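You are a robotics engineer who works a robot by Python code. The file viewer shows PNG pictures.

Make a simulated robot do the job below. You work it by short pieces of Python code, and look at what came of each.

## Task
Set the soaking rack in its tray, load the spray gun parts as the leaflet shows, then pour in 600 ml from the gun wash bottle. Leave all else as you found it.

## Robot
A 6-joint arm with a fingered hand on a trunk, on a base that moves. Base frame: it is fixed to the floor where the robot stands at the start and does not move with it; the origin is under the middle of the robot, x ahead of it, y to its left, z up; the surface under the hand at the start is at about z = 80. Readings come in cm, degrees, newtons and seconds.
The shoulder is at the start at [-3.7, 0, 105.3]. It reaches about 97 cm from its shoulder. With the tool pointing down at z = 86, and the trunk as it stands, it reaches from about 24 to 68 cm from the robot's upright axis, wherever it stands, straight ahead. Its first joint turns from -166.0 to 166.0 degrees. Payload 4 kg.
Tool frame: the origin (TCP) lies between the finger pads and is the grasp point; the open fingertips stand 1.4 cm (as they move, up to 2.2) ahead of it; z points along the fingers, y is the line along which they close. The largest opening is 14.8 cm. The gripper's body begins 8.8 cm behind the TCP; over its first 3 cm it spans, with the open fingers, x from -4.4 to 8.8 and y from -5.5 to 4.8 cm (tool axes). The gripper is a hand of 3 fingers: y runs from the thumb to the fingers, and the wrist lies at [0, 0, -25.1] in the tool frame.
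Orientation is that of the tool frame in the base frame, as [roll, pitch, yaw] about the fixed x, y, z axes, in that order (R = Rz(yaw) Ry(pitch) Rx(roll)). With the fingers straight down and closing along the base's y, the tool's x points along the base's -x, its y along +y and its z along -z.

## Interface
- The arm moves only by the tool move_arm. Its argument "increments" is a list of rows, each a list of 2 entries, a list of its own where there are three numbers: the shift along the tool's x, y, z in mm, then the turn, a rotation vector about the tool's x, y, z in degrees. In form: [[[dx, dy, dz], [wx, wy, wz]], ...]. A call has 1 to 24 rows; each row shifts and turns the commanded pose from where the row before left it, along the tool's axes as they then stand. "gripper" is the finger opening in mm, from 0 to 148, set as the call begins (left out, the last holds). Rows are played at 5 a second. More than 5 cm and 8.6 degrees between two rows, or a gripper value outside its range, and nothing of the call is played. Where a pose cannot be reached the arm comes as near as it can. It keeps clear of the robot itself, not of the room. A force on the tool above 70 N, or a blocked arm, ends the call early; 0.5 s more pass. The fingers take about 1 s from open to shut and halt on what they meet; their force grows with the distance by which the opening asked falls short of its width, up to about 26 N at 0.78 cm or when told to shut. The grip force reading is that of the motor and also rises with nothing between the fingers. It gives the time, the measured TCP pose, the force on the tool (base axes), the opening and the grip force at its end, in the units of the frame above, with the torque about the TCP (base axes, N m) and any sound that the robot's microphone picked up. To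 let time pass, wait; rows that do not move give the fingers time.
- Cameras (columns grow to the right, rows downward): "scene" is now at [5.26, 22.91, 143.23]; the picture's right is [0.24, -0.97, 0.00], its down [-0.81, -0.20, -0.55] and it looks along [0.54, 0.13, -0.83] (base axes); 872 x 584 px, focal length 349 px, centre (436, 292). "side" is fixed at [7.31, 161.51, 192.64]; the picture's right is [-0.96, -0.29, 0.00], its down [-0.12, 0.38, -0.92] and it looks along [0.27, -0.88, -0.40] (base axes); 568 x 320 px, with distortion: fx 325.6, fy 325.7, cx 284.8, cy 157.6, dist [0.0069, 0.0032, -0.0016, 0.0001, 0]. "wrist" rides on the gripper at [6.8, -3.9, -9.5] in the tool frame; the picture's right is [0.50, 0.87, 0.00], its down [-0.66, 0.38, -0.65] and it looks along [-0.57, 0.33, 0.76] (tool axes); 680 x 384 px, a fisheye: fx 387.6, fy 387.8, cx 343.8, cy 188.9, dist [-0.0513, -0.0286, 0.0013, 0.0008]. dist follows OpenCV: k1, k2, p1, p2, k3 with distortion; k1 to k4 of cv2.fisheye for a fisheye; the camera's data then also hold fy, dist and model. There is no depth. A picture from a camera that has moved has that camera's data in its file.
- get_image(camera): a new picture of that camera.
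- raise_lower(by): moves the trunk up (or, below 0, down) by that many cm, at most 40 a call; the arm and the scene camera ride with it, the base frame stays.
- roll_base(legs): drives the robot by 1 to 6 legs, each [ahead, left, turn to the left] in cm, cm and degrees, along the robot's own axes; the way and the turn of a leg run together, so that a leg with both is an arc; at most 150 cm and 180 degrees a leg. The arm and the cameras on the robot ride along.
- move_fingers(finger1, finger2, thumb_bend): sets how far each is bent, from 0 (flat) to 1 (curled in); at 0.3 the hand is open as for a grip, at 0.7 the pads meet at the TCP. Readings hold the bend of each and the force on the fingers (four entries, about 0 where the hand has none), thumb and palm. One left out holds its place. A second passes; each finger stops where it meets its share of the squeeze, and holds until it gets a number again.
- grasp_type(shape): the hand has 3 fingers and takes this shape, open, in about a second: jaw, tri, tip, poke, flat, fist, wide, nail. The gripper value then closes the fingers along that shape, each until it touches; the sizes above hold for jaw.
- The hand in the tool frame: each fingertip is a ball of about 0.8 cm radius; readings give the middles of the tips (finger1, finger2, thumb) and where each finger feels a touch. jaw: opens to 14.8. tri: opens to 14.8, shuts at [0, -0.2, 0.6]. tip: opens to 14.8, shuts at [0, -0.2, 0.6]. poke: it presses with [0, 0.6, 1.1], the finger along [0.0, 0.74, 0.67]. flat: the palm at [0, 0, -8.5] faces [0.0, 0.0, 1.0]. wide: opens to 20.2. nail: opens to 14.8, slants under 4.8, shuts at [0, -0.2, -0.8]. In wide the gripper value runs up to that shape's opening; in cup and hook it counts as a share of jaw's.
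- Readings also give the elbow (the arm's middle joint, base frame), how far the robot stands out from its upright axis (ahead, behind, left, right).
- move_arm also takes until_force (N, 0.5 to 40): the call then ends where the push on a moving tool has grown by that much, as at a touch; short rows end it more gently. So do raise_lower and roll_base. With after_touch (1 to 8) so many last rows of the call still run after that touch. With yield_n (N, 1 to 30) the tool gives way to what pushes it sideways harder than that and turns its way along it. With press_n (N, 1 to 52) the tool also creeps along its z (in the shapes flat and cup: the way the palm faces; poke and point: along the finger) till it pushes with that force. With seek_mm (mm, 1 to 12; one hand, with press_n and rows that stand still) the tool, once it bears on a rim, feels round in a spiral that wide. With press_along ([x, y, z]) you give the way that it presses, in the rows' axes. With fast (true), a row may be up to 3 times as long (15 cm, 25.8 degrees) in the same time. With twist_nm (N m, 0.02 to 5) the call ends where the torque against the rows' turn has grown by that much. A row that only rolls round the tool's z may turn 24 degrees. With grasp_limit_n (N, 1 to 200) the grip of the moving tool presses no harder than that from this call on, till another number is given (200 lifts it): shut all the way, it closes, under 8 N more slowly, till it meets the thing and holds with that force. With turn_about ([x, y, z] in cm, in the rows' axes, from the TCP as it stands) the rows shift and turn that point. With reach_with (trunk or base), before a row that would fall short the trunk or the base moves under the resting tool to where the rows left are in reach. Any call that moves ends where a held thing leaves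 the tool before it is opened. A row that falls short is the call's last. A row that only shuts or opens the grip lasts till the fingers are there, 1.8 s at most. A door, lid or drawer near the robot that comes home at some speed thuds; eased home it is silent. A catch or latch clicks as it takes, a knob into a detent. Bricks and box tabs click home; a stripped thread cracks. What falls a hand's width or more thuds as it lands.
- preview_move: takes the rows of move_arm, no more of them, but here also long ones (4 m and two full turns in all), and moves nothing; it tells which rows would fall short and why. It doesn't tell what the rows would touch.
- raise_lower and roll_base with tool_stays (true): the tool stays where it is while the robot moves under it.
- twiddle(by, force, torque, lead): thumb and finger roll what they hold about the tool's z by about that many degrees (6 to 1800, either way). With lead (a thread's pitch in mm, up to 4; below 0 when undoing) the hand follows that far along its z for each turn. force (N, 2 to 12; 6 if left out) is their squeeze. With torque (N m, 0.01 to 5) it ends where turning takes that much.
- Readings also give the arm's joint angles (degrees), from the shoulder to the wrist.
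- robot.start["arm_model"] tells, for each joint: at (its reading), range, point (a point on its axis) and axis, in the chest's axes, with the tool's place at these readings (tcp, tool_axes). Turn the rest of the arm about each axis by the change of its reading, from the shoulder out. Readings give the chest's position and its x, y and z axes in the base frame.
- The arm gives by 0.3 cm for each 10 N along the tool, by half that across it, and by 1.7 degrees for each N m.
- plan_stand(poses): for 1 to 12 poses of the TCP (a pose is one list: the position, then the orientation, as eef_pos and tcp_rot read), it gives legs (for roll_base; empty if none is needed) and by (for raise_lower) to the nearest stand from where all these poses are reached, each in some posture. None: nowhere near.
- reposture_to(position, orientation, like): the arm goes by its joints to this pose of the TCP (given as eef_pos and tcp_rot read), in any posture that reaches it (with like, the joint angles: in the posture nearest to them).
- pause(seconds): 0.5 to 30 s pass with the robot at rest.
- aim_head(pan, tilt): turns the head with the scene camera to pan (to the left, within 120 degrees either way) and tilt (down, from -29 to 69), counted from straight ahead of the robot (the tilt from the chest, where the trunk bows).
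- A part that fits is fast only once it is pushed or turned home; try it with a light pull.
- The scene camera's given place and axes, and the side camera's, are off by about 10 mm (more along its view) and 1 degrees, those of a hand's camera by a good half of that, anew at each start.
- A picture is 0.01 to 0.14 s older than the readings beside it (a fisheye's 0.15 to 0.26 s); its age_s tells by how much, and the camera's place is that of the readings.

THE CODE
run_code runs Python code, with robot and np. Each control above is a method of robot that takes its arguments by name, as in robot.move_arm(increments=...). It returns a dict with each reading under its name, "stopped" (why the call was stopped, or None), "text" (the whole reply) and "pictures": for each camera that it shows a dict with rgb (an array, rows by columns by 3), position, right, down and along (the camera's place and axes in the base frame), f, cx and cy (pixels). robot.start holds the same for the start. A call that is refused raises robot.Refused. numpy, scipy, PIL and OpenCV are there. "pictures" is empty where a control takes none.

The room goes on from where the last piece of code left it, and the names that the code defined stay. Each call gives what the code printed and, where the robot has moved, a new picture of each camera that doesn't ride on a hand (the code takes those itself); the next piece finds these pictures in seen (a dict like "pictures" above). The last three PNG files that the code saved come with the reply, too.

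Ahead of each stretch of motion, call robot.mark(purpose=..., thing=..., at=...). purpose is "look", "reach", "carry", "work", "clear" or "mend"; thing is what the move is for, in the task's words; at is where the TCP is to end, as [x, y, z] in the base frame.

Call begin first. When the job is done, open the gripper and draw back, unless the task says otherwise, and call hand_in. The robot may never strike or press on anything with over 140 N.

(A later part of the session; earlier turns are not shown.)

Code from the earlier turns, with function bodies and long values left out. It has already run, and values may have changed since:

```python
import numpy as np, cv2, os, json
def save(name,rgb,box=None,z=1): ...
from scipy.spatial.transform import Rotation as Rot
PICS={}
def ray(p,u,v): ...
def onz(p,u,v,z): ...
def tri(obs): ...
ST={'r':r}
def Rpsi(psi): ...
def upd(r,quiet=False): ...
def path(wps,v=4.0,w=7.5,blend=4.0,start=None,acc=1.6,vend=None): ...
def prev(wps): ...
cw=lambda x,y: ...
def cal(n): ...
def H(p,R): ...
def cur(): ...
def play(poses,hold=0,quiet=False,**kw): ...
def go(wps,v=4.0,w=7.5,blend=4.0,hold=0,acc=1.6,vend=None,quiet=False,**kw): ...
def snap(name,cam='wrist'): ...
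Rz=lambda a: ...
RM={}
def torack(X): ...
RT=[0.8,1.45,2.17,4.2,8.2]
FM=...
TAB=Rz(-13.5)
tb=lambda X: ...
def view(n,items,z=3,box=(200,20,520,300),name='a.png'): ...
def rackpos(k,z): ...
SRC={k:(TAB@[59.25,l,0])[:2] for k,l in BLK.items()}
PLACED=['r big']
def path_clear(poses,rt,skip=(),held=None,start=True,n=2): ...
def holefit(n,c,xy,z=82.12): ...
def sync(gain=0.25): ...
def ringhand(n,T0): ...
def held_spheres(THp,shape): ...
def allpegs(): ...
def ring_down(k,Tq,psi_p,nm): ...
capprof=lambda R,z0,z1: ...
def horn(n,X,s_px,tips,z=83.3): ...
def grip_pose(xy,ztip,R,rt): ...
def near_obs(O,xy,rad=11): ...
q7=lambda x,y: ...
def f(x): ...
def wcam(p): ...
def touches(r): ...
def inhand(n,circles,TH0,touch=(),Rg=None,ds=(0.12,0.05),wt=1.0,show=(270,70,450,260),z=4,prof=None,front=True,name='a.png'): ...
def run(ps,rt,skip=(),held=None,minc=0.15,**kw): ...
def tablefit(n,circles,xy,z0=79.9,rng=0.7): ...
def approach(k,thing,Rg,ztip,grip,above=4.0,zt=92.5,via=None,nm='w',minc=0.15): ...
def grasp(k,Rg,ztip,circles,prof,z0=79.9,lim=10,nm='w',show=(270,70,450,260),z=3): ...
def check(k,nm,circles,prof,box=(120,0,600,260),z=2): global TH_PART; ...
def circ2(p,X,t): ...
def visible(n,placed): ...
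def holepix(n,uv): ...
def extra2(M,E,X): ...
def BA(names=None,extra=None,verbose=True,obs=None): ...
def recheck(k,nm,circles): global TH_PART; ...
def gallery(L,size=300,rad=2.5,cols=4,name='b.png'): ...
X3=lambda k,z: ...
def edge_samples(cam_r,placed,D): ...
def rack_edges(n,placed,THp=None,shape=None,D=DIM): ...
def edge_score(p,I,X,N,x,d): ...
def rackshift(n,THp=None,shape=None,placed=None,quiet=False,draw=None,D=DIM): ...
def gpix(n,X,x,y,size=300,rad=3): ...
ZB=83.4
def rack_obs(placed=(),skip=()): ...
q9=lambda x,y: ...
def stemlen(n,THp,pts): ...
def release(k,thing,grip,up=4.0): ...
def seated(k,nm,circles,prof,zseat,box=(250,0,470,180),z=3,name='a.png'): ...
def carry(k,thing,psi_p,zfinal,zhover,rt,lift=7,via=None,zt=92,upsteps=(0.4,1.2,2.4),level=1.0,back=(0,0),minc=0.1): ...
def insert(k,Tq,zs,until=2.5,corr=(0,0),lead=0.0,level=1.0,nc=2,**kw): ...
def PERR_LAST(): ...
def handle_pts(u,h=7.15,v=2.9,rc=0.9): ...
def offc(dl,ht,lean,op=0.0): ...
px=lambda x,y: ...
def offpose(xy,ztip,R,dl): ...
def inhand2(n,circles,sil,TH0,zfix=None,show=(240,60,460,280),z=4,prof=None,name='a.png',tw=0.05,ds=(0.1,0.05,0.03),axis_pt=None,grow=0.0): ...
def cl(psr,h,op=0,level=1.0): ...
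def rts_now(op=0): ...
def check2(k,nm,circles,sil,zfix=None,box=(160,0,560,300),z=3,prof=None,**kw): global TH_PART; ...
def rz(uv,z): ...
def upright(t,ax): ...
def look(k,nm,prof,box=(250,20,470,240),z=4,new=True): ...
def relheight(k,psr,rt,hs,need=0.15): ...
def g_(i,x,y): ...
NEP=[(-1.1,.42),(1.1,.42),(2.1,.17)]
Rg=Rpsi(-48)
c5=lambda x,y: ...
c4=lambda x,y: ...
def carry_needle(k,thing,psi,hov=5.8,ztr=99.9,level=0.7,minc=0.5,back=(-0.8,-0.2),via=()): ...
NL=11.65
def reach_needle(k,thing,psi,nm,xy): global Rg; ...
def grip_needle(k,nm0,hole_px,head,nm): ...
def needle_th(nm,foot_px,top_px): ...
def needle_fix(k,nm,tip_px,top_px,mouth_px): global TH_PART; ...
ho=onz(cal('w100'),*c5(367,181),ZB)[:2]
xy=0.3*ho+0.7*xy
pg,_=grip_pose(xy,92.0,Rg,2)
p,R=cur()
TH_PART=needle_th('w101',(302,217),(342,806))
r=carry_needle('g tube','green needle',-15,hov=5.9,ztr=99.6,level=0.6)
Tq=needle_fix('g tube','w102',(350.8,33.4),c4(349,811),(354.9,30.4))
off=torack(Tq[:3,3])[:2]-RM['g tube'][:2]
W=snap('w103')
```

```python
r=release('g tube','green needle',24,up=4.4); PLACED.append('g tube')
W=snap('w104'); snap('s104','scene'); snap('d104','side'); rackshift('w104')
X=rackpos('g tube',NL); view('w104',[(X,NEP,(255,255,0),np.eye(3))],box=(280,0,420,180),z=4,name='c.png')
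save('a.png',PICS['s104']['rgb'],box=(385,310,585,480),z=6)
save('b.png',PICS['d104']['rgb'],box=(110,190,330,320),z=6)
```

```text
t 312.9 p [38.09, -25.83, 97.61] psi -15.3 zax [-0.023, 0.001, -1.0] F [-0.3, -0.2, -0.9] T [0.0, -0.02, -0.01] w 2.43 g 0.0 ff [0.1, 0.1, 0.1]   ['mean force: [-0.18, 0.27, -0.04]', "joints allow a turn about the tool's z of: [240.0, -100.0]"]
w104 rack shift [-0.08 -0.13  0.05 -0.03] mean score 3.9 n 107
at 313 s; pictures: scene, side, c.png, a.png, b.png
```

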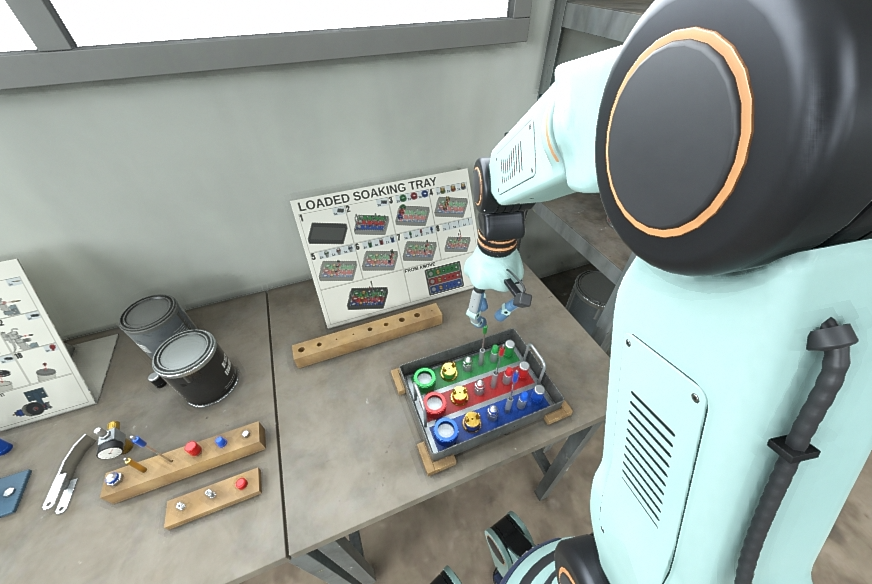

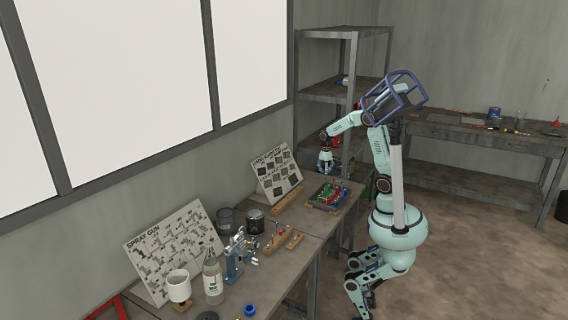

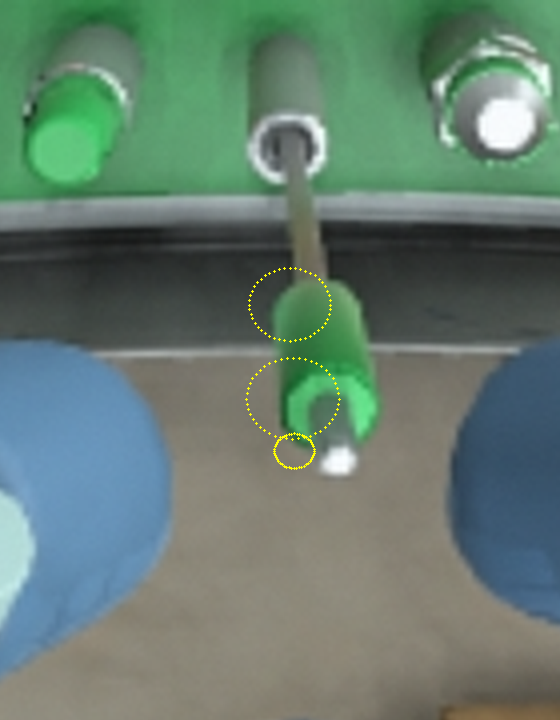

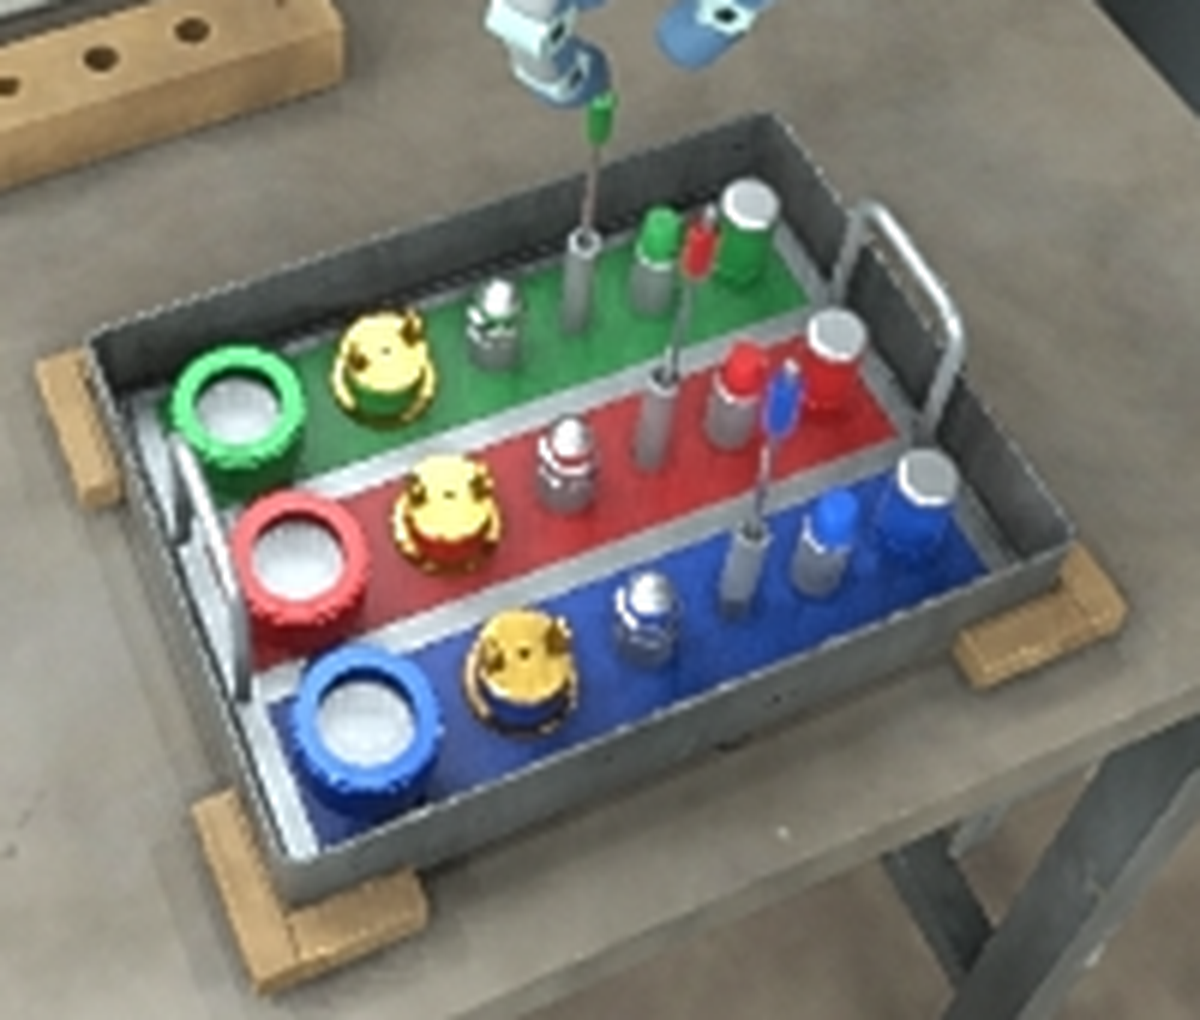

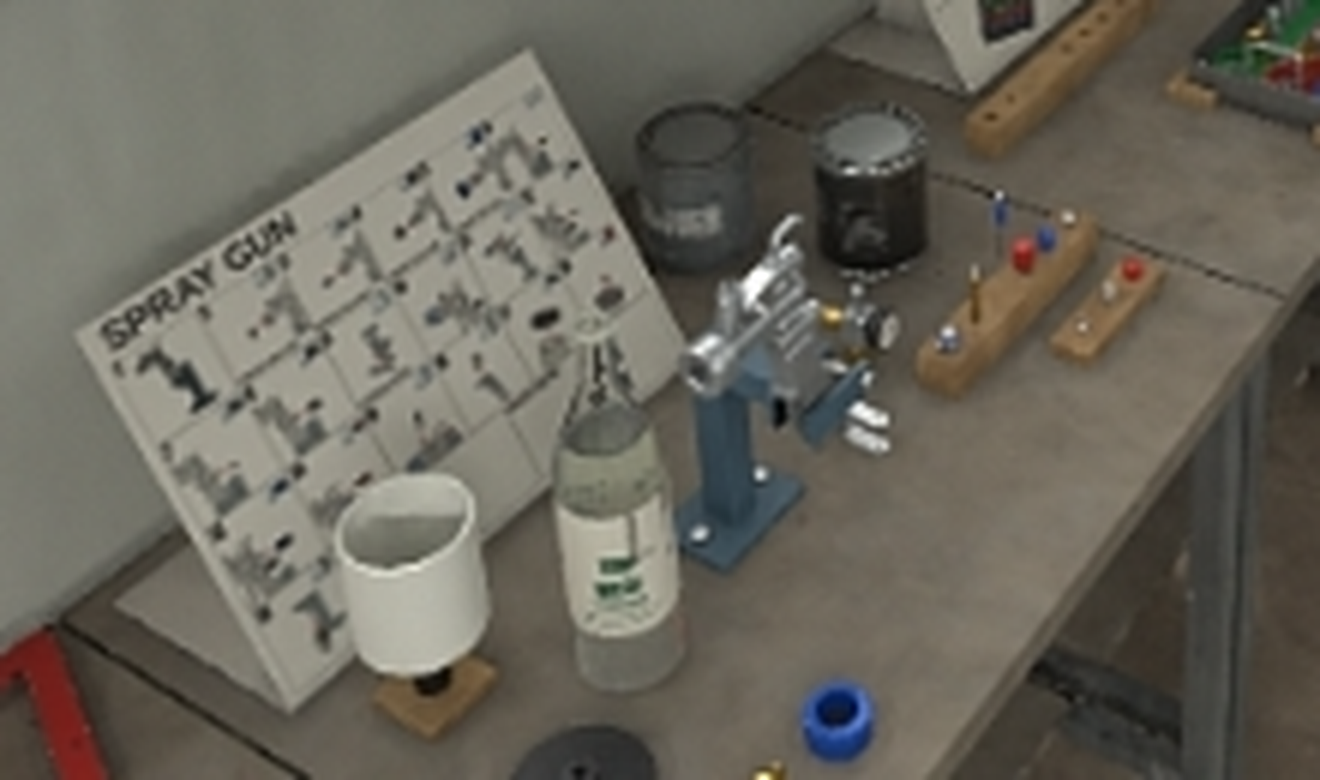

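```python
robot.mark(purpose='look',thing='gun wash bottle',at=cur()[0].tolist())
r=upd(robot.aim_head(pan=45,tilt=30)); S=snap('s105','scene')
save('a.png',S['rgb'],z=2)
gallery([('s105',[65.5,71,95]),('d104',[65.5,71,95])],size=800,rad=18,cols=2)
```

```text
t 314.8 p [38.09, -25.82, 97.59] psi -15.3 zax [-0.023, 0.001, -1.0] F [0.3, 1.0, -0.1] T [-0.01, 0.02, 0.02] w 2.43 g 0.1 ff [0.0, 0.0, 0.1]
at 315 s; pictures: scene, side, a.png, b.png
```

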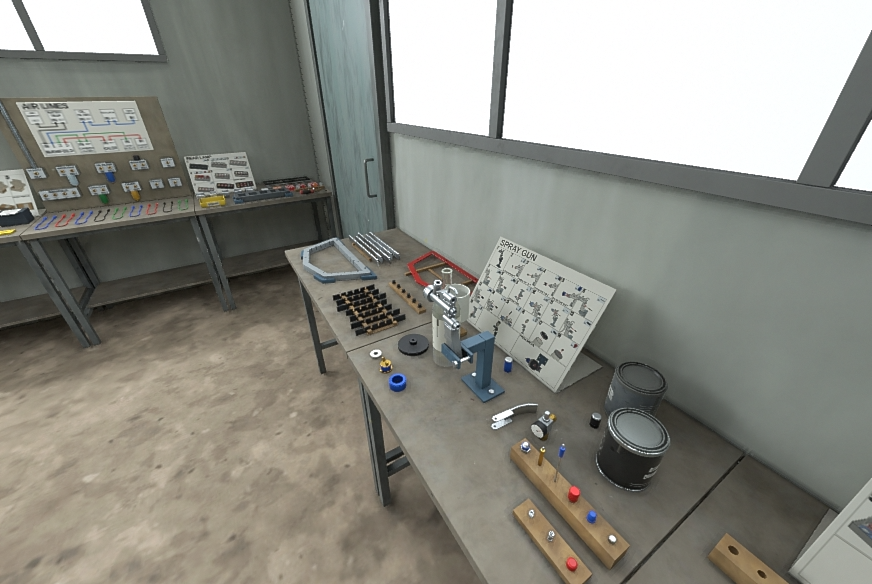

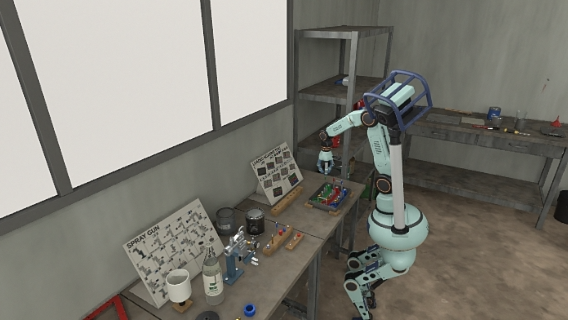

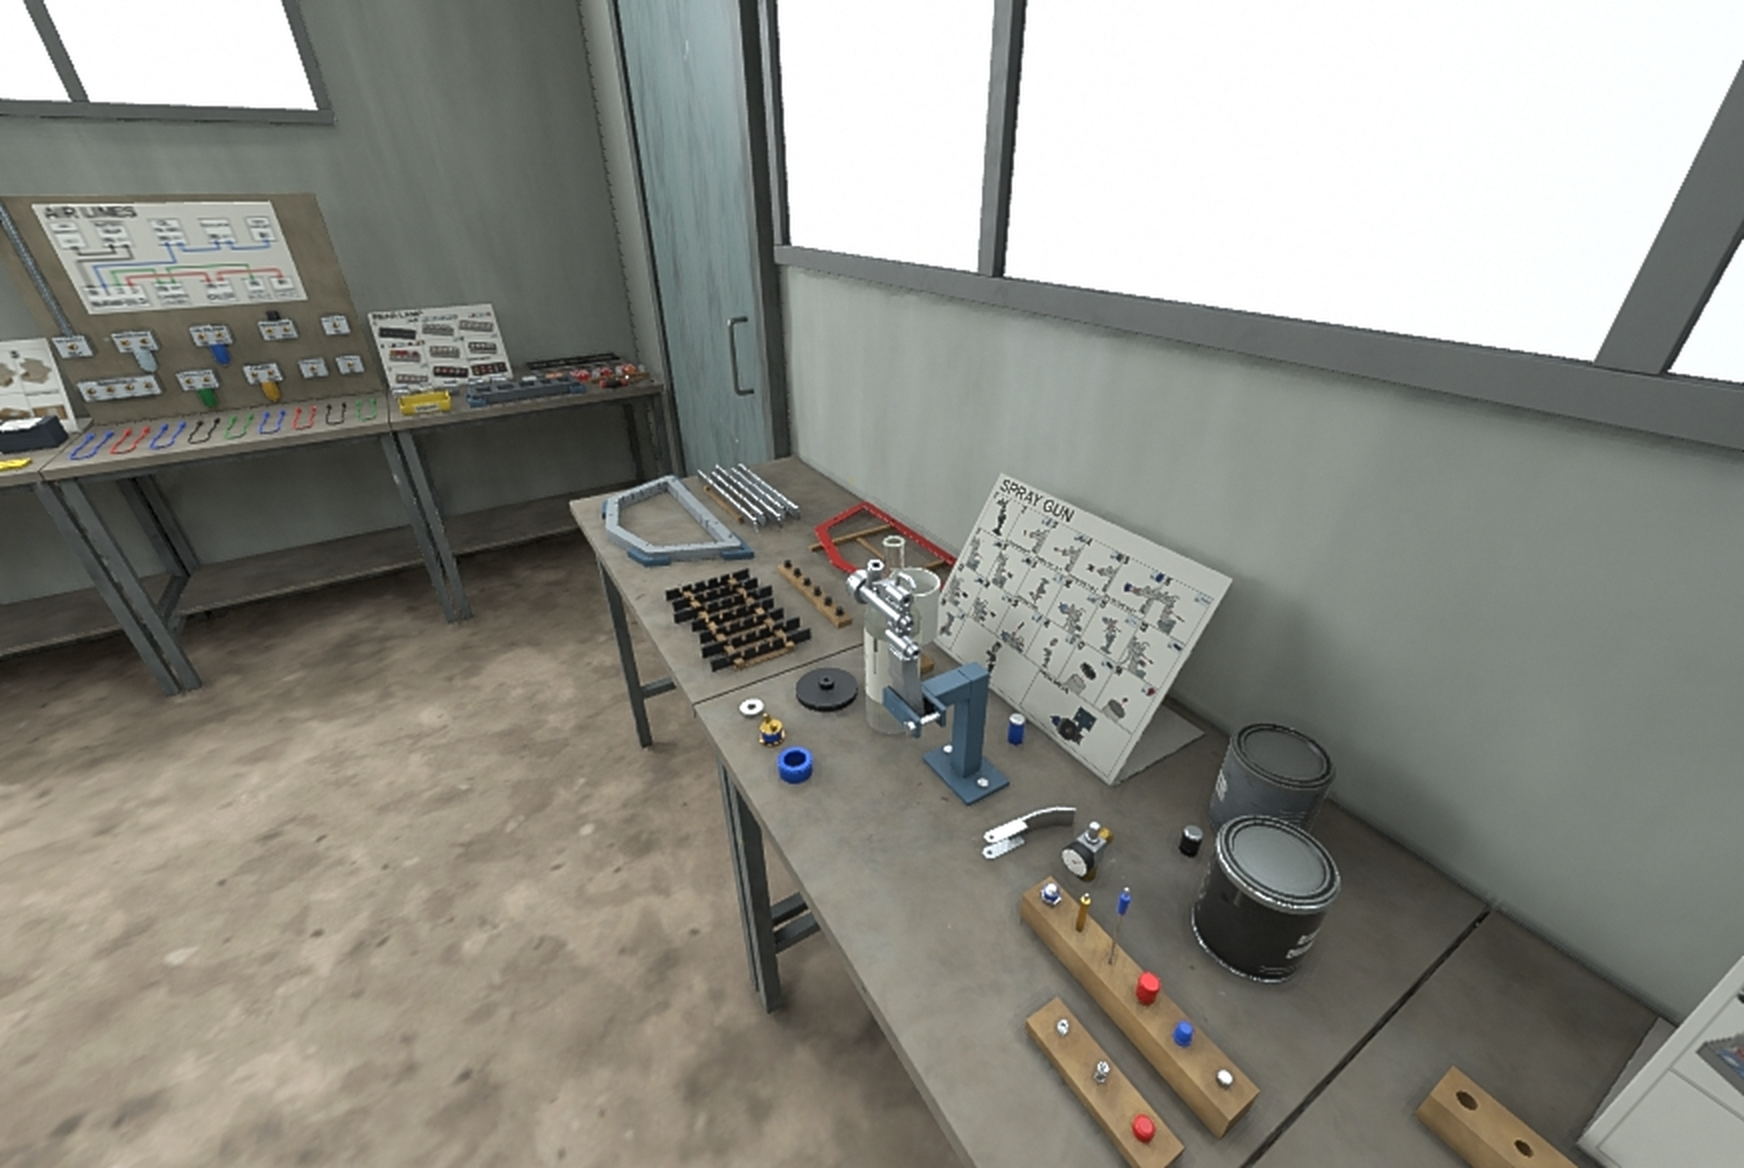

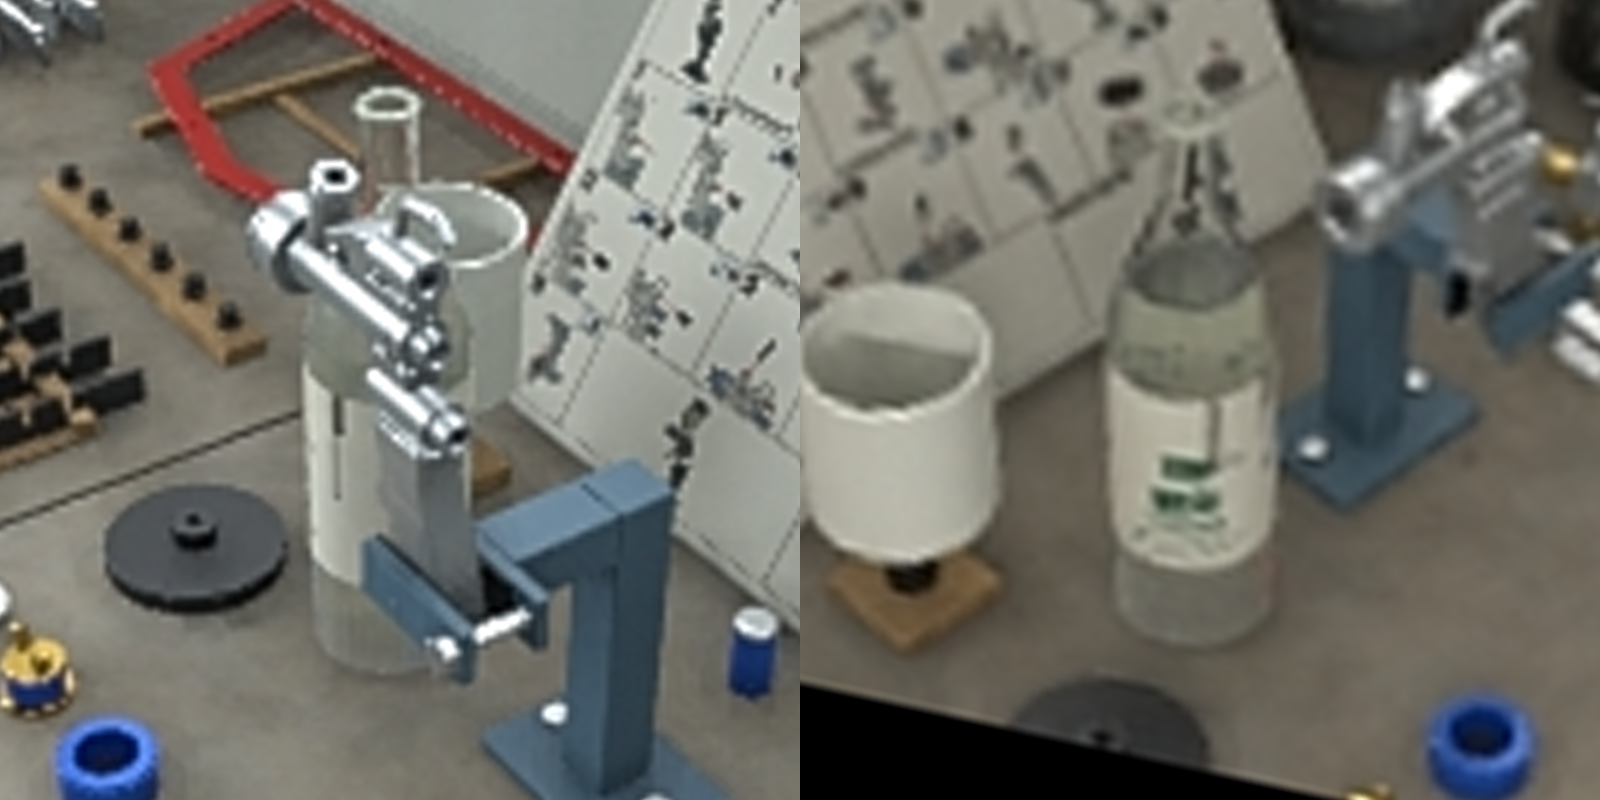

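```python
C0=[65.5,71,95]
def gg(x,y): return gpix('s105' if x<800 else 'd104',C0,x,y,800,18)
BP={}
for k,(a,b) in {'mouth':((388,102),(1190,116)),'gun nose':((268,238),(1342,210)),'gun cup port':((335,176),(1408,88)),'gun hook':((415,205),(1520,8)),'lid':((193,522),(1102,738)),'ring':((107,748),(1482,725)),'cup top':((462,222),(895,348)),'screw far':((553,714),(1315,450)),'stand corner':((485,741),(1345,495)),'clamp':((372,540),(1490,318))}.items():
    X,res=tri([gg(*a),gg(*b)]); BP[k]=X; print(k,X,'dl',tb(X),res)
for n,pts in (('s105',[(385,678)]),('d104',[(1193,648)])):
    for q in pts: print(n,'base near edge',tb(onz(*gg(*q),79.9)))
print({k:{a:np.round(b,2).tolist() for a,b in v.items()} for k,v in FM.items()},RT)
print(ST['r']['text'])
```

```text
mouth [ 65.54  71.13 110.31] dl [ 47.1  84.5 110.3] [array([ 1.7, -2.1]), array([0.9, 1.4])]
gun nose [ 58.18  70.42 107.6 ] dl [ 40.1  82.1 107.6] [array([ 2.8, -3.4]), array([1.7, 2.1])]
gun cup port [ 57.71  66.41 111.81] dl [ 40.6  78.  111.8] [array([ 2.3, -2.8]), array([1.2, 1.6])]
gun hook [ 55.73  60.74 113.38] dl [ 40.   72.1 113.4] [array([ 2. , -2.5]), array([1. , 1.3])]
lid [63.02 82.42 83.92] dl [42.  94.9 83.9] [array([ 1.1, -1.1]), array([0.9, 0.9])]
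ring [48.99 72.79 84.39] dl [30.6 82.2 84.4] [array([ 1., -1.]), array([0.7, 0.6])]
cup top [77.42 77.51 96.94] dl [57.2 93.4 96.9] [array([ 0.5, -0.7]), array([0.4, 0.5])]
screw far [65.01 60.61 83.32] dl [49.1 74.1 83.3] [array([ 1.4, -1.6]), array([0.9, 0.9])]
stand corner [62.23 62.13 82.76] dl [46.  74.9 82.8] [array([ 1.8, -2. ]), array([1.1, 1.1])]
clamp [55.15 62.49 97.96] dl [39.  73.6 98. ] [array([ 1.5, -1.6]), array([0.8, 0.9])]
s105 base near edge [45.5 83.2 79.9]
d104 base near edge [46.5 85.3 79.9]
{'th': {'dr': [1.95, 2.5, 3.26, 4.85, 7.7], 'dz': [-1.6, -1.63, -1.67, -1.87, -1.9], 'mr': [4.1, 4.55, 5.18, 6.3, 6.6], 'mz': [-3.9, -4.03, -4.15, -4.76, -4.9]}, 'f': {'dr': [2.6, 3.17, 3.8, 5.1, 7.7], 'dz': [-1.2, -1.27, -1.26, -1.5, -1.9], 'mr': [4.1, 4.55, 5.05, 5.95, 6.6], 'mz': [-4.1, -4.2, -4.3, -4.66, -4.9]}} [0.8, 1.45, 2.17, 4.2, 8.2]
clock: 314.8
eef_pos: [38.09, -25.82, 97.59]
tcp_rot: [-179.1, -1.0, 134.7]
force: [0.3, 1.0, -0.1]
ft_torque: [-0.01, 0.02, 0.02]
width: 2.43
grip_force: 0.1
shape: jaw
bend: [0.63, 0.63, 0.63]
finger forces: [0.0, 0.0, 0.1, 0.0, 0.1, 0.0]
fingertips: [[1.79, 1.05, 0.61], [-1.73, 0.97, 0.63], [-0.04, -2.0, 0.57]]
joint angles: [25.5, 4.2, 0.0, 114.1, 4.9, 53.8, -72.9]
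elbow: [12.2, -11.92, 140.72]
trunk travel left (down, up): [-20.4, 11.3]
robot x, y, heading: [3.38, -9.18, 0.0]
stands out: [40.8, 30.8, 39.4, 26.0]
chest position: [-2.96, -9.26, 105.91]
chest axes: [[0.9842, -0.0018, -0.1773], [0.0019, 1.0, 0.0], [0.1773, -0.0003, 0.9842]]
head pan, tilt: [44.9, 30.0]
at 315 s; pictures: none, as the robot has not moved
```

```python
from scipy.optimize import least_squares
AM=robot.start['arm_model']; AQ=np.array(AM['at']); AP=np.array(AM['point']); AA=np.array(AM['axis']); AR=np.array(AM['range']); JI=[0,1,3,4,5,6]
def chest(stand=None):
    r=ST['r']; Tc=H(r['chest position'],Rot.from_matrix(np.array(r['chest axes']).T).as_matrix())
    if stand is None: return Tc
    x,y,h=r['robot x, y, heading']; return H([stand[0],stand[1],stand[3] if len(stand)>3 else 0],Rz(stand[2]))@np.linalg.inv(H([x,y,0],Rz(h)))@Tc
def fk(q,Tc,pts=False):
    T=Tc.copy(); P=[]
    for i in JI:
        P.append((T@[*AP[i],1])[:3]); Ri=Rot.from_rotvec(AA[i]/np.linalg.norm(AA[i])*(q[i]-AQ[i]),degrees=True).as_matrix(); T=T@H(AP[i]-Ri@AP[i],Ri)
    Tt=T@H(AM['tcp'],Rot.from_matrix(np.array(AM['tool_axes']).T).as_matrix())
    return (Tt,np.array(P)) if pts else Tt
def ik(p,R,q0,Tc):
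    def f(x):
        q=np.zeros(7); q[JI]=x; T=fk(q,Tc); return np.concatenate([T[:3,3]-p,20*Rot.from_matrix(T[:3,:3].T@R).as_rotvec()])
    o=least_squares(f,np.array(q0,float)[JI],xtol=1e-5,ftol=1e-6); q=np.zeros(7); q[JI]=o.x; return q,np.linalg.norm(o.fun)
T_=fk(ST['r']['joint angles'],chest()); print(T_[:3,3],ST['r']['eef_pos'],Rot.from_matrix(T_[:3,:3].T@cur()[1]).as_rotvec(degrees=True))
def bt(d,l,z): return TAB@np.array([d,l,z],float)
def Rside(yaw,up=1,roll=0,pitch=0):
    """tool z level, pointing 'yaw' degrees left of the table's depth axis; tool x up (1) or down (-1); roll about tool z"""
    z=TAB@Rz(yaw)@[1,0,0]; x=np.array([0,0,float(up)]); R=np.stack([x,np.cross(z,x),z],1)
    return R@Rot.from_euler('y',-pitch*up,degrees=True).as_matrix()@Rz(roll)
print(tb(bt(10,20,3)))
for up in (1,-1):
    for sd,sl in ((-10,70),(-10,90)):
        Tc=chest([*bt(sd,sl,0)[:2],-13.5]); q,e=ik(bt(48,84,92),Rside(-30,up),[0,20,0,100,0,-40,90*up],Tc); print(up,'pick',sd,sl,q.round(0),round(e,2))
    for sd,sl in ((-17,22),(-17,35),(-17,0)):
        Tc=chest([*bt(sd,sl,0)[:2],-13.5])
        for yw in (-15,0,15):
            q,e=ik(bt(38,11,92),Rside(yw,up),[0,20,0,100,0,-40,90*up],Tc); print(up,'pour',sd,sl,yw,q.round(0),round(e,2))
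```

```text
[ 38.09 -25.97  97.76] [38.09, -25.82, 97.59] [-0.19  0.06 -0.3 ]
[10. 20.  3.]
1 pick -10 70 [-33.  47.   0. 106.  62. -86.  71.] 0.0
1 pick -10 90 [ -9.  41.   0. 121.  39. -85.  84.] 0.0
1 pour -17 22 -15 [  7.  40.   0. 131.   8. -91.  91.] 0.0
1 pour -17 22 0 [ 17.  40.   0. 130. -17. -91.  93.] 0.0
1 pour -17 22 15 [ 26.  42.   0. 124. -40. -89.  97.] 0.0
1 pour -17 35 -15 [ 26.  42.   0. 124. -10. -86.  95.] 0.0
1 pour -17 35 0 [ 34.  43.   0. 119. -34. -86. 100.] 0.0
1 pour -17 35 15 [ 40.  46.   0. 110. -54. -86. 107.] 0.0
1 pour -17 0 -15 [-26.  42.   0. 124.  41. -89.  83.] 0.0
1 pour -17 0 0 [-18.  40.   0. 130.  17. -91.  87.] 0.0
1 pour -17 0 15 [ -7.  40.   0. 131.  -8. -90.  89.] 0.0
-1 pick -10 70 [ -33.   47.    0.  106.   62.  -86. -109.] 0.0
-1 pick -10 90 [ -9.  41.   0. 121.  39. -85. -96.] 0.0
-1 pour -17 22 -15 [  7.  40.   0. 131.   8. -91. -89.] 0.0
-1 pour -17 22 0 [ 17.  40.   0. 130. -17. -91. -87.] 0.0
-1 pour -17 22 15 [ 26.  42.   0. 124. -40. -89. -83.] 0.0
-1 pour -17 35 -15 [ 26.  42.   0. 124. -10. -86. -85.] 0.0
-1 pour -17 35 0 [ 34.  43.   0. 119. -34. -86. -80.] 0.0
-1 pour -17 35 15 [ 40.  46.   0. 110. -54. -86. -73.] 0.0
-1 pour -17 0 -15 [-26.  42.   0. 124.  41. -89. -97.] 0.0
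-1 pour -17 0 0 [-18.  40.   0. 130.  17. -91. -93.] 0.0
-1 pour -17 0 15 [ -7.  40.   0. 131.  -8. -90. -91.] 0.0
at 315 s; pictures: none, as the robot has not moved
```

```python
sync(); p,R=cur()
for tgt in ([33,-12,104],[35,-12,105],[37,-12,106]):
    print(tgt,prev([(p+[0,0,3],R),(tgt,Rpsi(10))])[:90], ik(np.array(tgt,float),Rpsi(10),ST['r']['joint angles'],chest())[0].round(0))
print(bt(-12,74,0), bt(-17,24,0))
Tc=chest([*bt(-12,74,0)[:2],0])
for nm,p_,R_ in (('travel',np.array([35,-12,105.])+[*(bt(-12,74,0)[:2]-[3.38,-9.18]),0],Rpsi(10)),):
    print(nm,tb(p_))
for d_,l_,z_ in ((30,97,98),(48,84,92)):
    print(ik(bt(d_,l_,z_),Rside(-35,-1),[0,20,0,100,0,-40,-90],Tc))
```

```text
[33, -12, 104] every row is in reach
fingertips at the last pose, as now bent (base frame): [[31.6, -10.5 [  5. -14.   0. 124.   1.  60. -76.]
[35, -12, 105] every row is in reach
fingertips at the last pose, as now bent (base frame): [[33.6, -10.5 [  5. -12.   0. 119.   1.  62. -76.]
[37, -12, 106] every row is in reach
fingertips at the last pose, as now bent (base frame): [[35.6, -10.5 [  5.  -9.   0. 115.   1.  64. -75.]
[ 5.61 74.76  0.  ] [-10.93  27.31   0.  ]
travel [ 19.4  78.6 105. ]
(array([ -43.05,   38.26,    0.  ,  113.  ,   88.39,  -96.83, -111.28]), np.float64(1.918142553935425e-11))
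(array([ -16.65,   46.96,    0.  ,  101.69,   65.44,  -83.47, -110.78]), np.float64(8.887694416289276e-11))
at 315 s; pictures: scene, side
```

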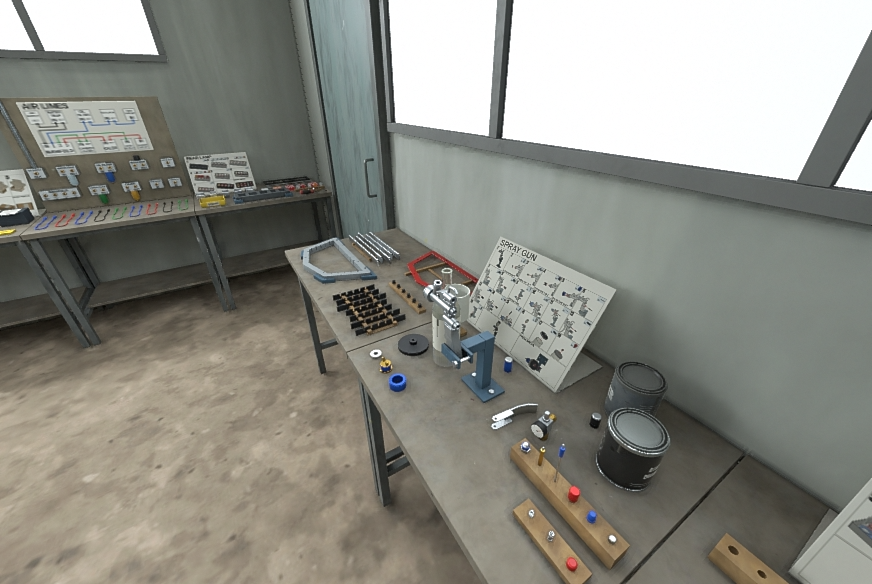

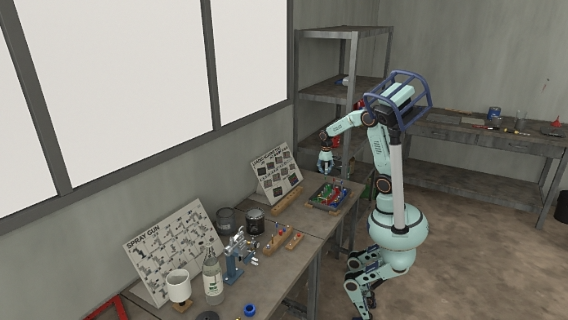

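```python
sync(); p,R=cur(); robot.mark(purpose='reach',thing='gun wash bottle',at=bt(47.5,84.5,92).tolist())
ps=path([(p+[0,0.3,3],R),([36,-14,104.5],Rpsi(5))],blend=2.5); r=run(ps,2.0,minc=0.8)
r=upd(robot.roll_base(legs=[[3.6,89.8,0]])); print(r['robot x, y, heading'])
r=upd(robot.aim_head(pan=-35,tilt=33)); sync(1); S=snap('s106','scene'); snap('d106','side'); snap('w106')
save('a.png',S['rgb'],z=2); gallery([('s106',[65.5,71,95])],size=1000,rad=20,cols=1)
```

```text
rows 6 clear [(2.84, 'part g tube 2', 'th'), (3.85, 'part g tube 1', 'th')]
t 316.4 p [36.02, -14.09, 104.64] psi 4.9 zax [-0.003, 0.001, -1.0] F [0.4, 0.0, -0.1] T [-0.02, -0.02, -0.01] w 2.43 g 0.1 ff [0.0, 0.0, 0.1]   ["joints allow a turn about the tool's z of: [240.0, -90.0]"]
t 324.8 p [39.28, 76.27, 104.54] psi 5.5 zax [-0.002, 0.003, -1.0] F [0.8, -1.2, 0.1] T [0.0, -0.02, 0.0] w 2.43 g 0.2 ff [0.0, 0.1, 0.1]   
[6.96, 81.05, 0.6]
t 326.8 p [39.31, 76.3, 104.53] psi 5.5 zax [-0.002, 0.003, -1.0] F [0.0, 0.2, -0.1] T [0.0, 0.01, 0.03] w 2.43 g 0.0 ff [0.0, 0.0, 0.1]
at 327 s; pictures: scene, side, a.png, b.png
```

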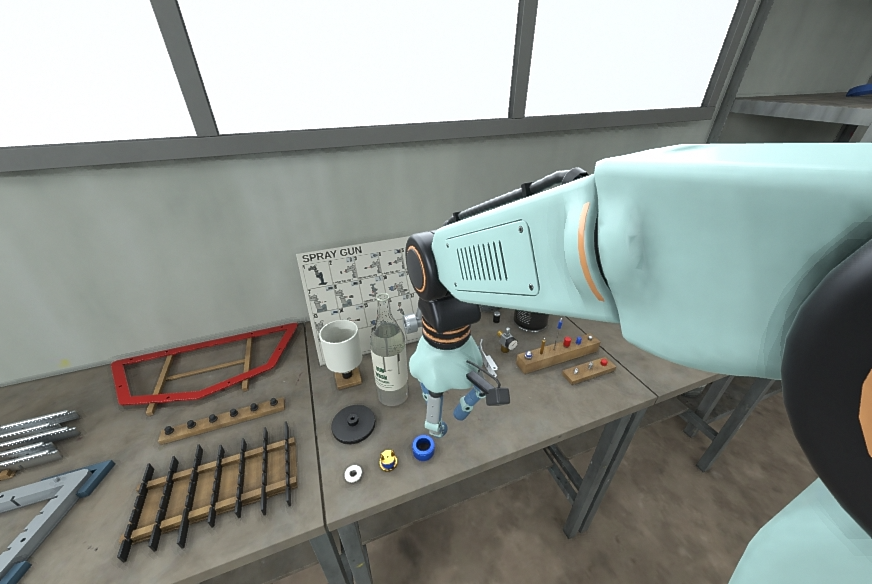

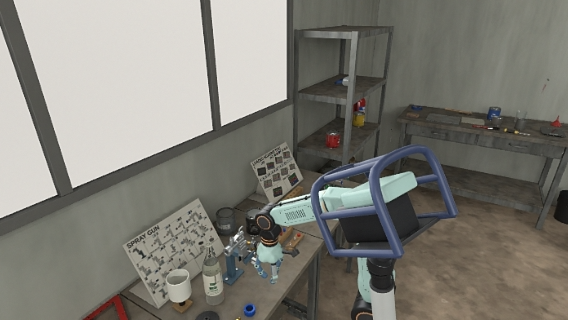

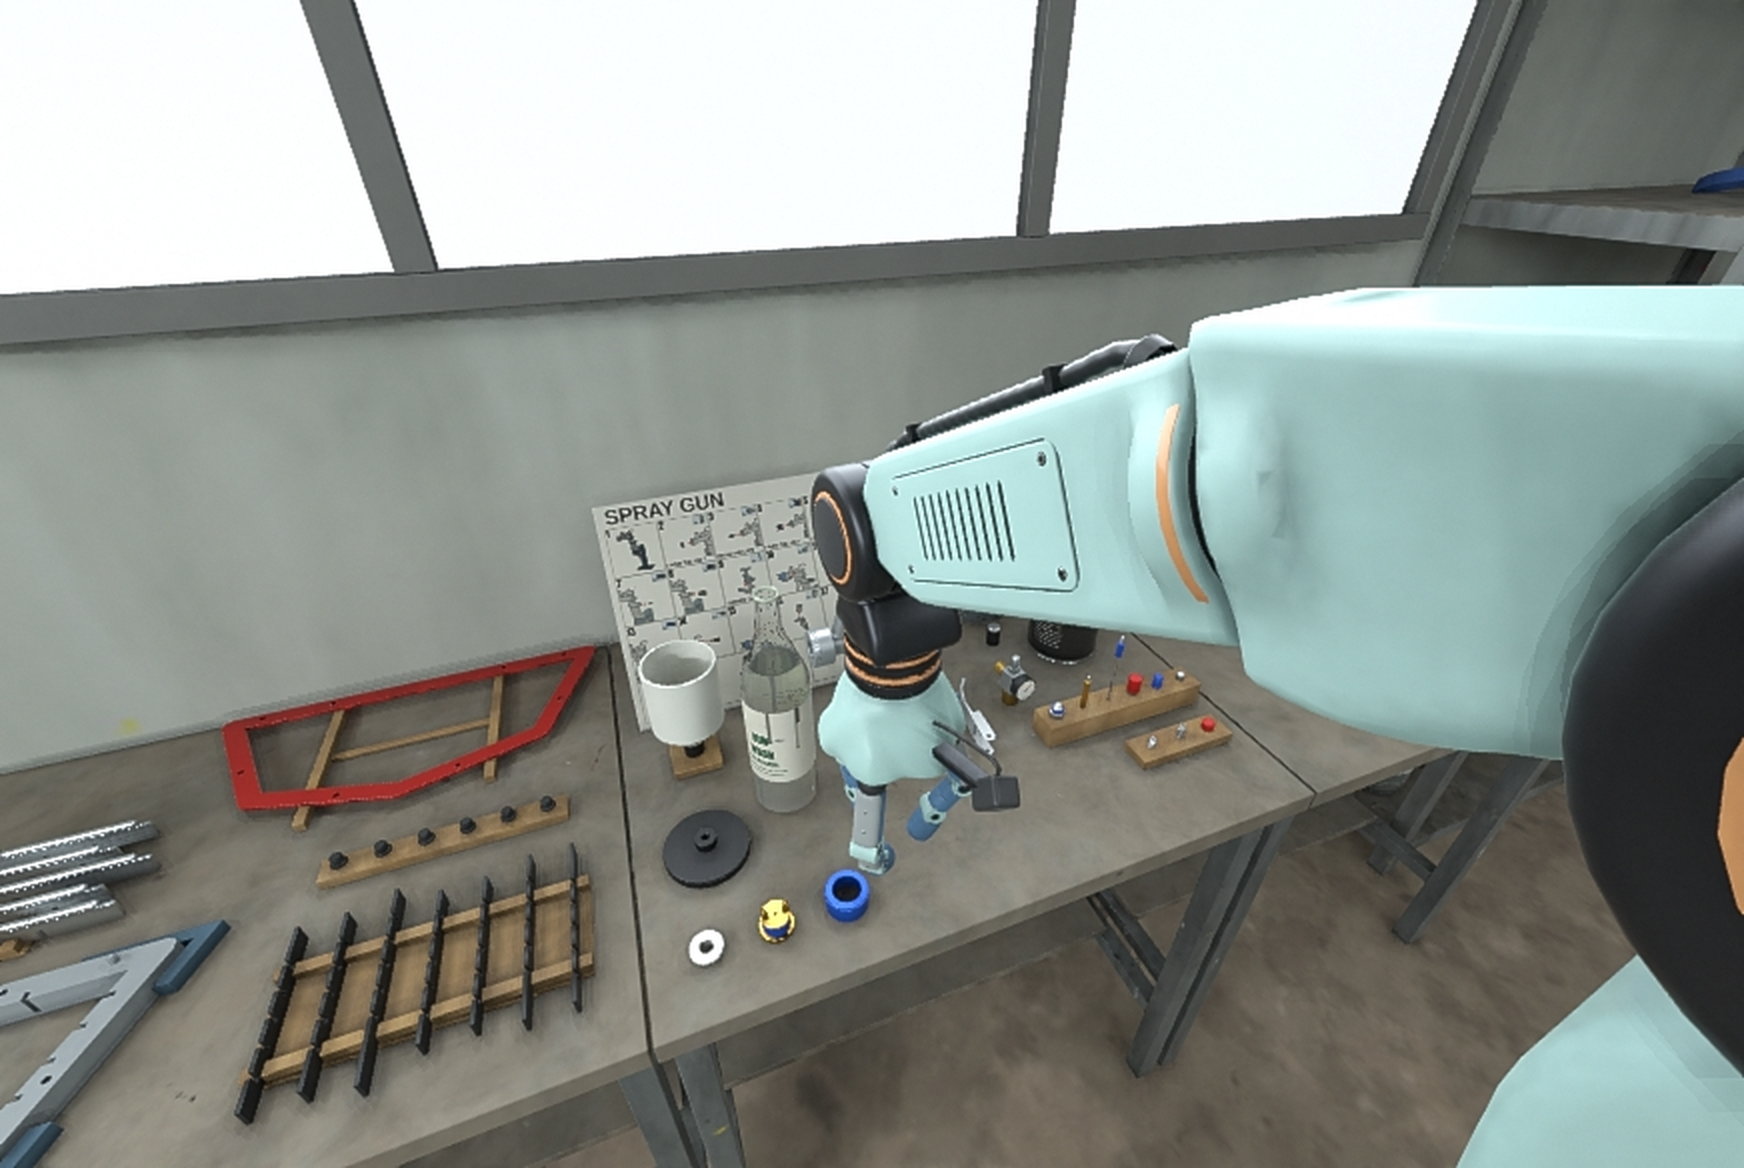

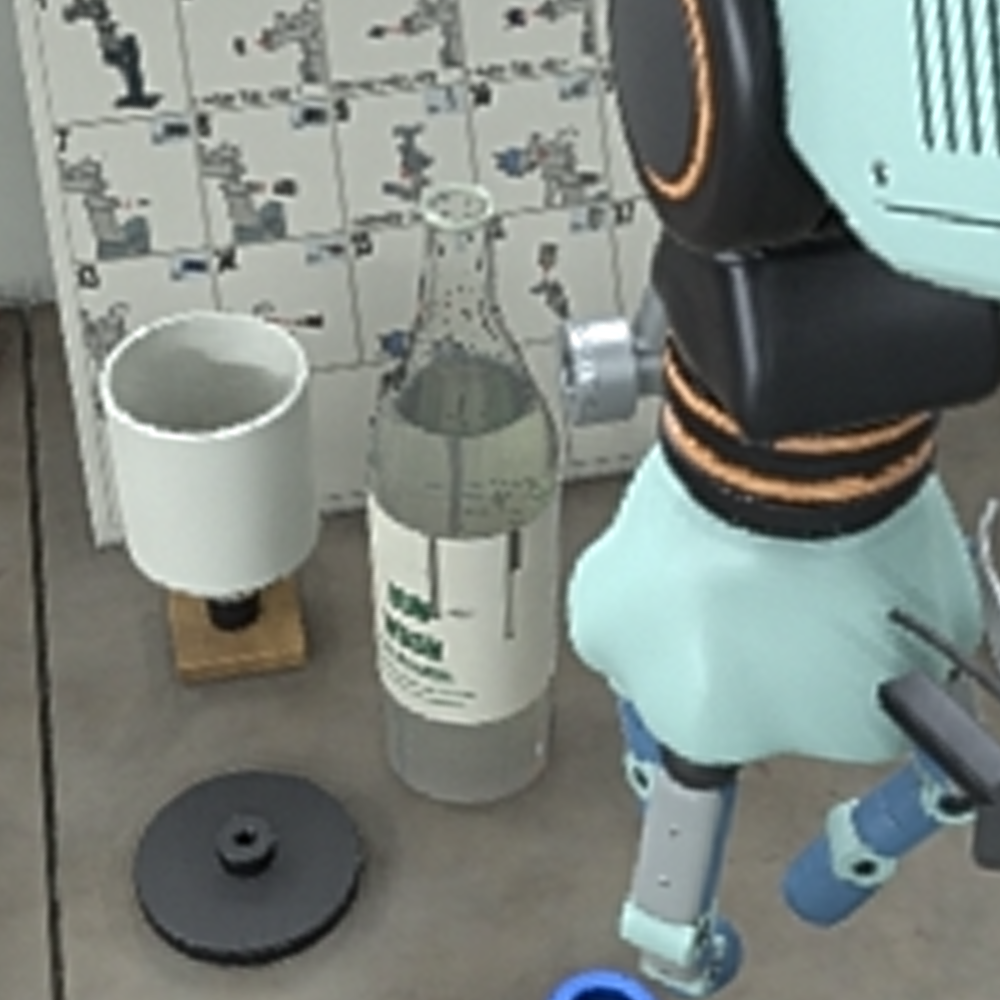

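```python
def g5(x,y): return gpix('s105',C0,x,y,800,18)
def g6(x,y): return gpix('s106',C0,x,y,1000,20)
def s5(x,y): return (cal('s105'),*cw(x,y))
def s6(x,y): return (cal('s106'),*cw(x,y))
for k,obs in {'mouth':(g5(388,102),g6(458,205)),'gun nose':(g5(268,238),g6(572,372)),'lid':(g5(193,522),g6(245,838)),'ring':(s5(795,759),s6(847,889)),'cap':(s5(770,725),s6(776,913)),'washer':(s5(751,706),s6(706,947)),'cup top':(g5(460,222),g6(207,375)),'needle':(s5(1124,902),s6(1120,647)),'red small':(s5(1143,1123),s6(1208,722))}.items():
    X,res=tri(obs); BP[k]=X; print(k,X,'dl',tb(X),res)
print('base near',tb(onz(*g6(470,803),79.9)))
def profile(gf,cam,axis_xy,rows):
    out=[]
    for y,xl,xr in rows:
        zs=[];rs=[]
        for x in (xl,xr):
            p_,u,v=gf(x,y); d=ray(p_,u,v); c=p_['position']; t=((axis_xy-c[:2])@d[:2])/(d[:2]@d[:2]); X=c+t*d; zs.append(X[2]); rs.append(np.cross([*d[:2]/np.linalg.norm(d[:2]),0],[*(X[:2]-axis_xy),0])[2])
        out.append((round(np.mean(zs)-79.9,1),round(abs(rs[0]-rs[1])/2,2),round(np.mean(rs),2)))
    return out
print(profile(g6,'s106',BP['mouth'][:2],[(205,421,496),(260,426,492),(300,420,497),(350,402,522),(400,378,550),(450,368,562),(500,368,562),(600,374,558),(700,383,553),(750,386,551)]))
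save('a.png',PICS['s106']['rgb'],box=(355,285,425,415),z=9)
save('b.png',PICS['w106']['rgb'],z=2)
```

```text
mouth [ 66.18  72.33 109.  ] dl [ 47.5  85.8 109. ] [array([-0.2,  0.4]), array([-0.2, -0.5])]
gun nose [ 58.46  71.56 106.33] dl [ 40.1  83.2 106.3] [array([ 0.4, -0.8]), array([0.4, 1. ])]
lid [63.57 83.6  82.55] dl [42.3 96.1 82.5] [array([-0.,  0.]), array([-0., -0.])]
ring [49.55 74.11 82.35] dl [30.9 83.6 82.4] [array([-0.2,  0.2]), array([-0.2, -0.4])]
cap [51.15 81.41 82.69] dl [30.7 91.1 82.7] [array([-0.2,  0.3]), array([-0.2, -0.4])]
washer [52.85 88.29 81.08] dl [30.8 98.2 81.1] [array([-0.2,  0.2]), array([-0.2, -0.4])]
cup top [78.43 78.94 95.33] dl [57.8 95.1 95.3] [array([-0.6,  1.2]), array([-0.5, -1.6])]
needle [52.29 30.97 92.55] dl [43.6 42.3 92.6] [array([ 0.2, -0.3]), array([0.1, 0.2])]
red small [42.72 22.56 82.66] dl [36.3 31.9 82.7] [array([-0.,  0.]), array([-0., -0.])]
base near [44.4 86.2 79.9]
[(np.float64(29.0), np.float64(1.33), np.float64(-0.04)), (np.float64(26.7), np.float64(1.19), np.float64(-0.02)), (np.float64(24.9), np.float64(1.41), np.float64(0.02)), (np.float64(22.6), np.float64(2.25), np.float64(-0.08)), (np.float64(20.3), np.float64(3.29), np.float64(-0.13)), (np.float64(17.9), np.float64(3.79), np.float64(-0.14)), (np.float64(15.3), np.float64(3.88), np.float64(-0.11)), (np.float64(9.7), np.float64(3.85), np.float64(-0.09)), (np.float64(3.5), np.float64(3.74), np.float64(-0.11)), (np.float64(0.2), np.float64(3.72), np.float64(-0.09))]
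at 327 s; pictures: a.png, b.png
```

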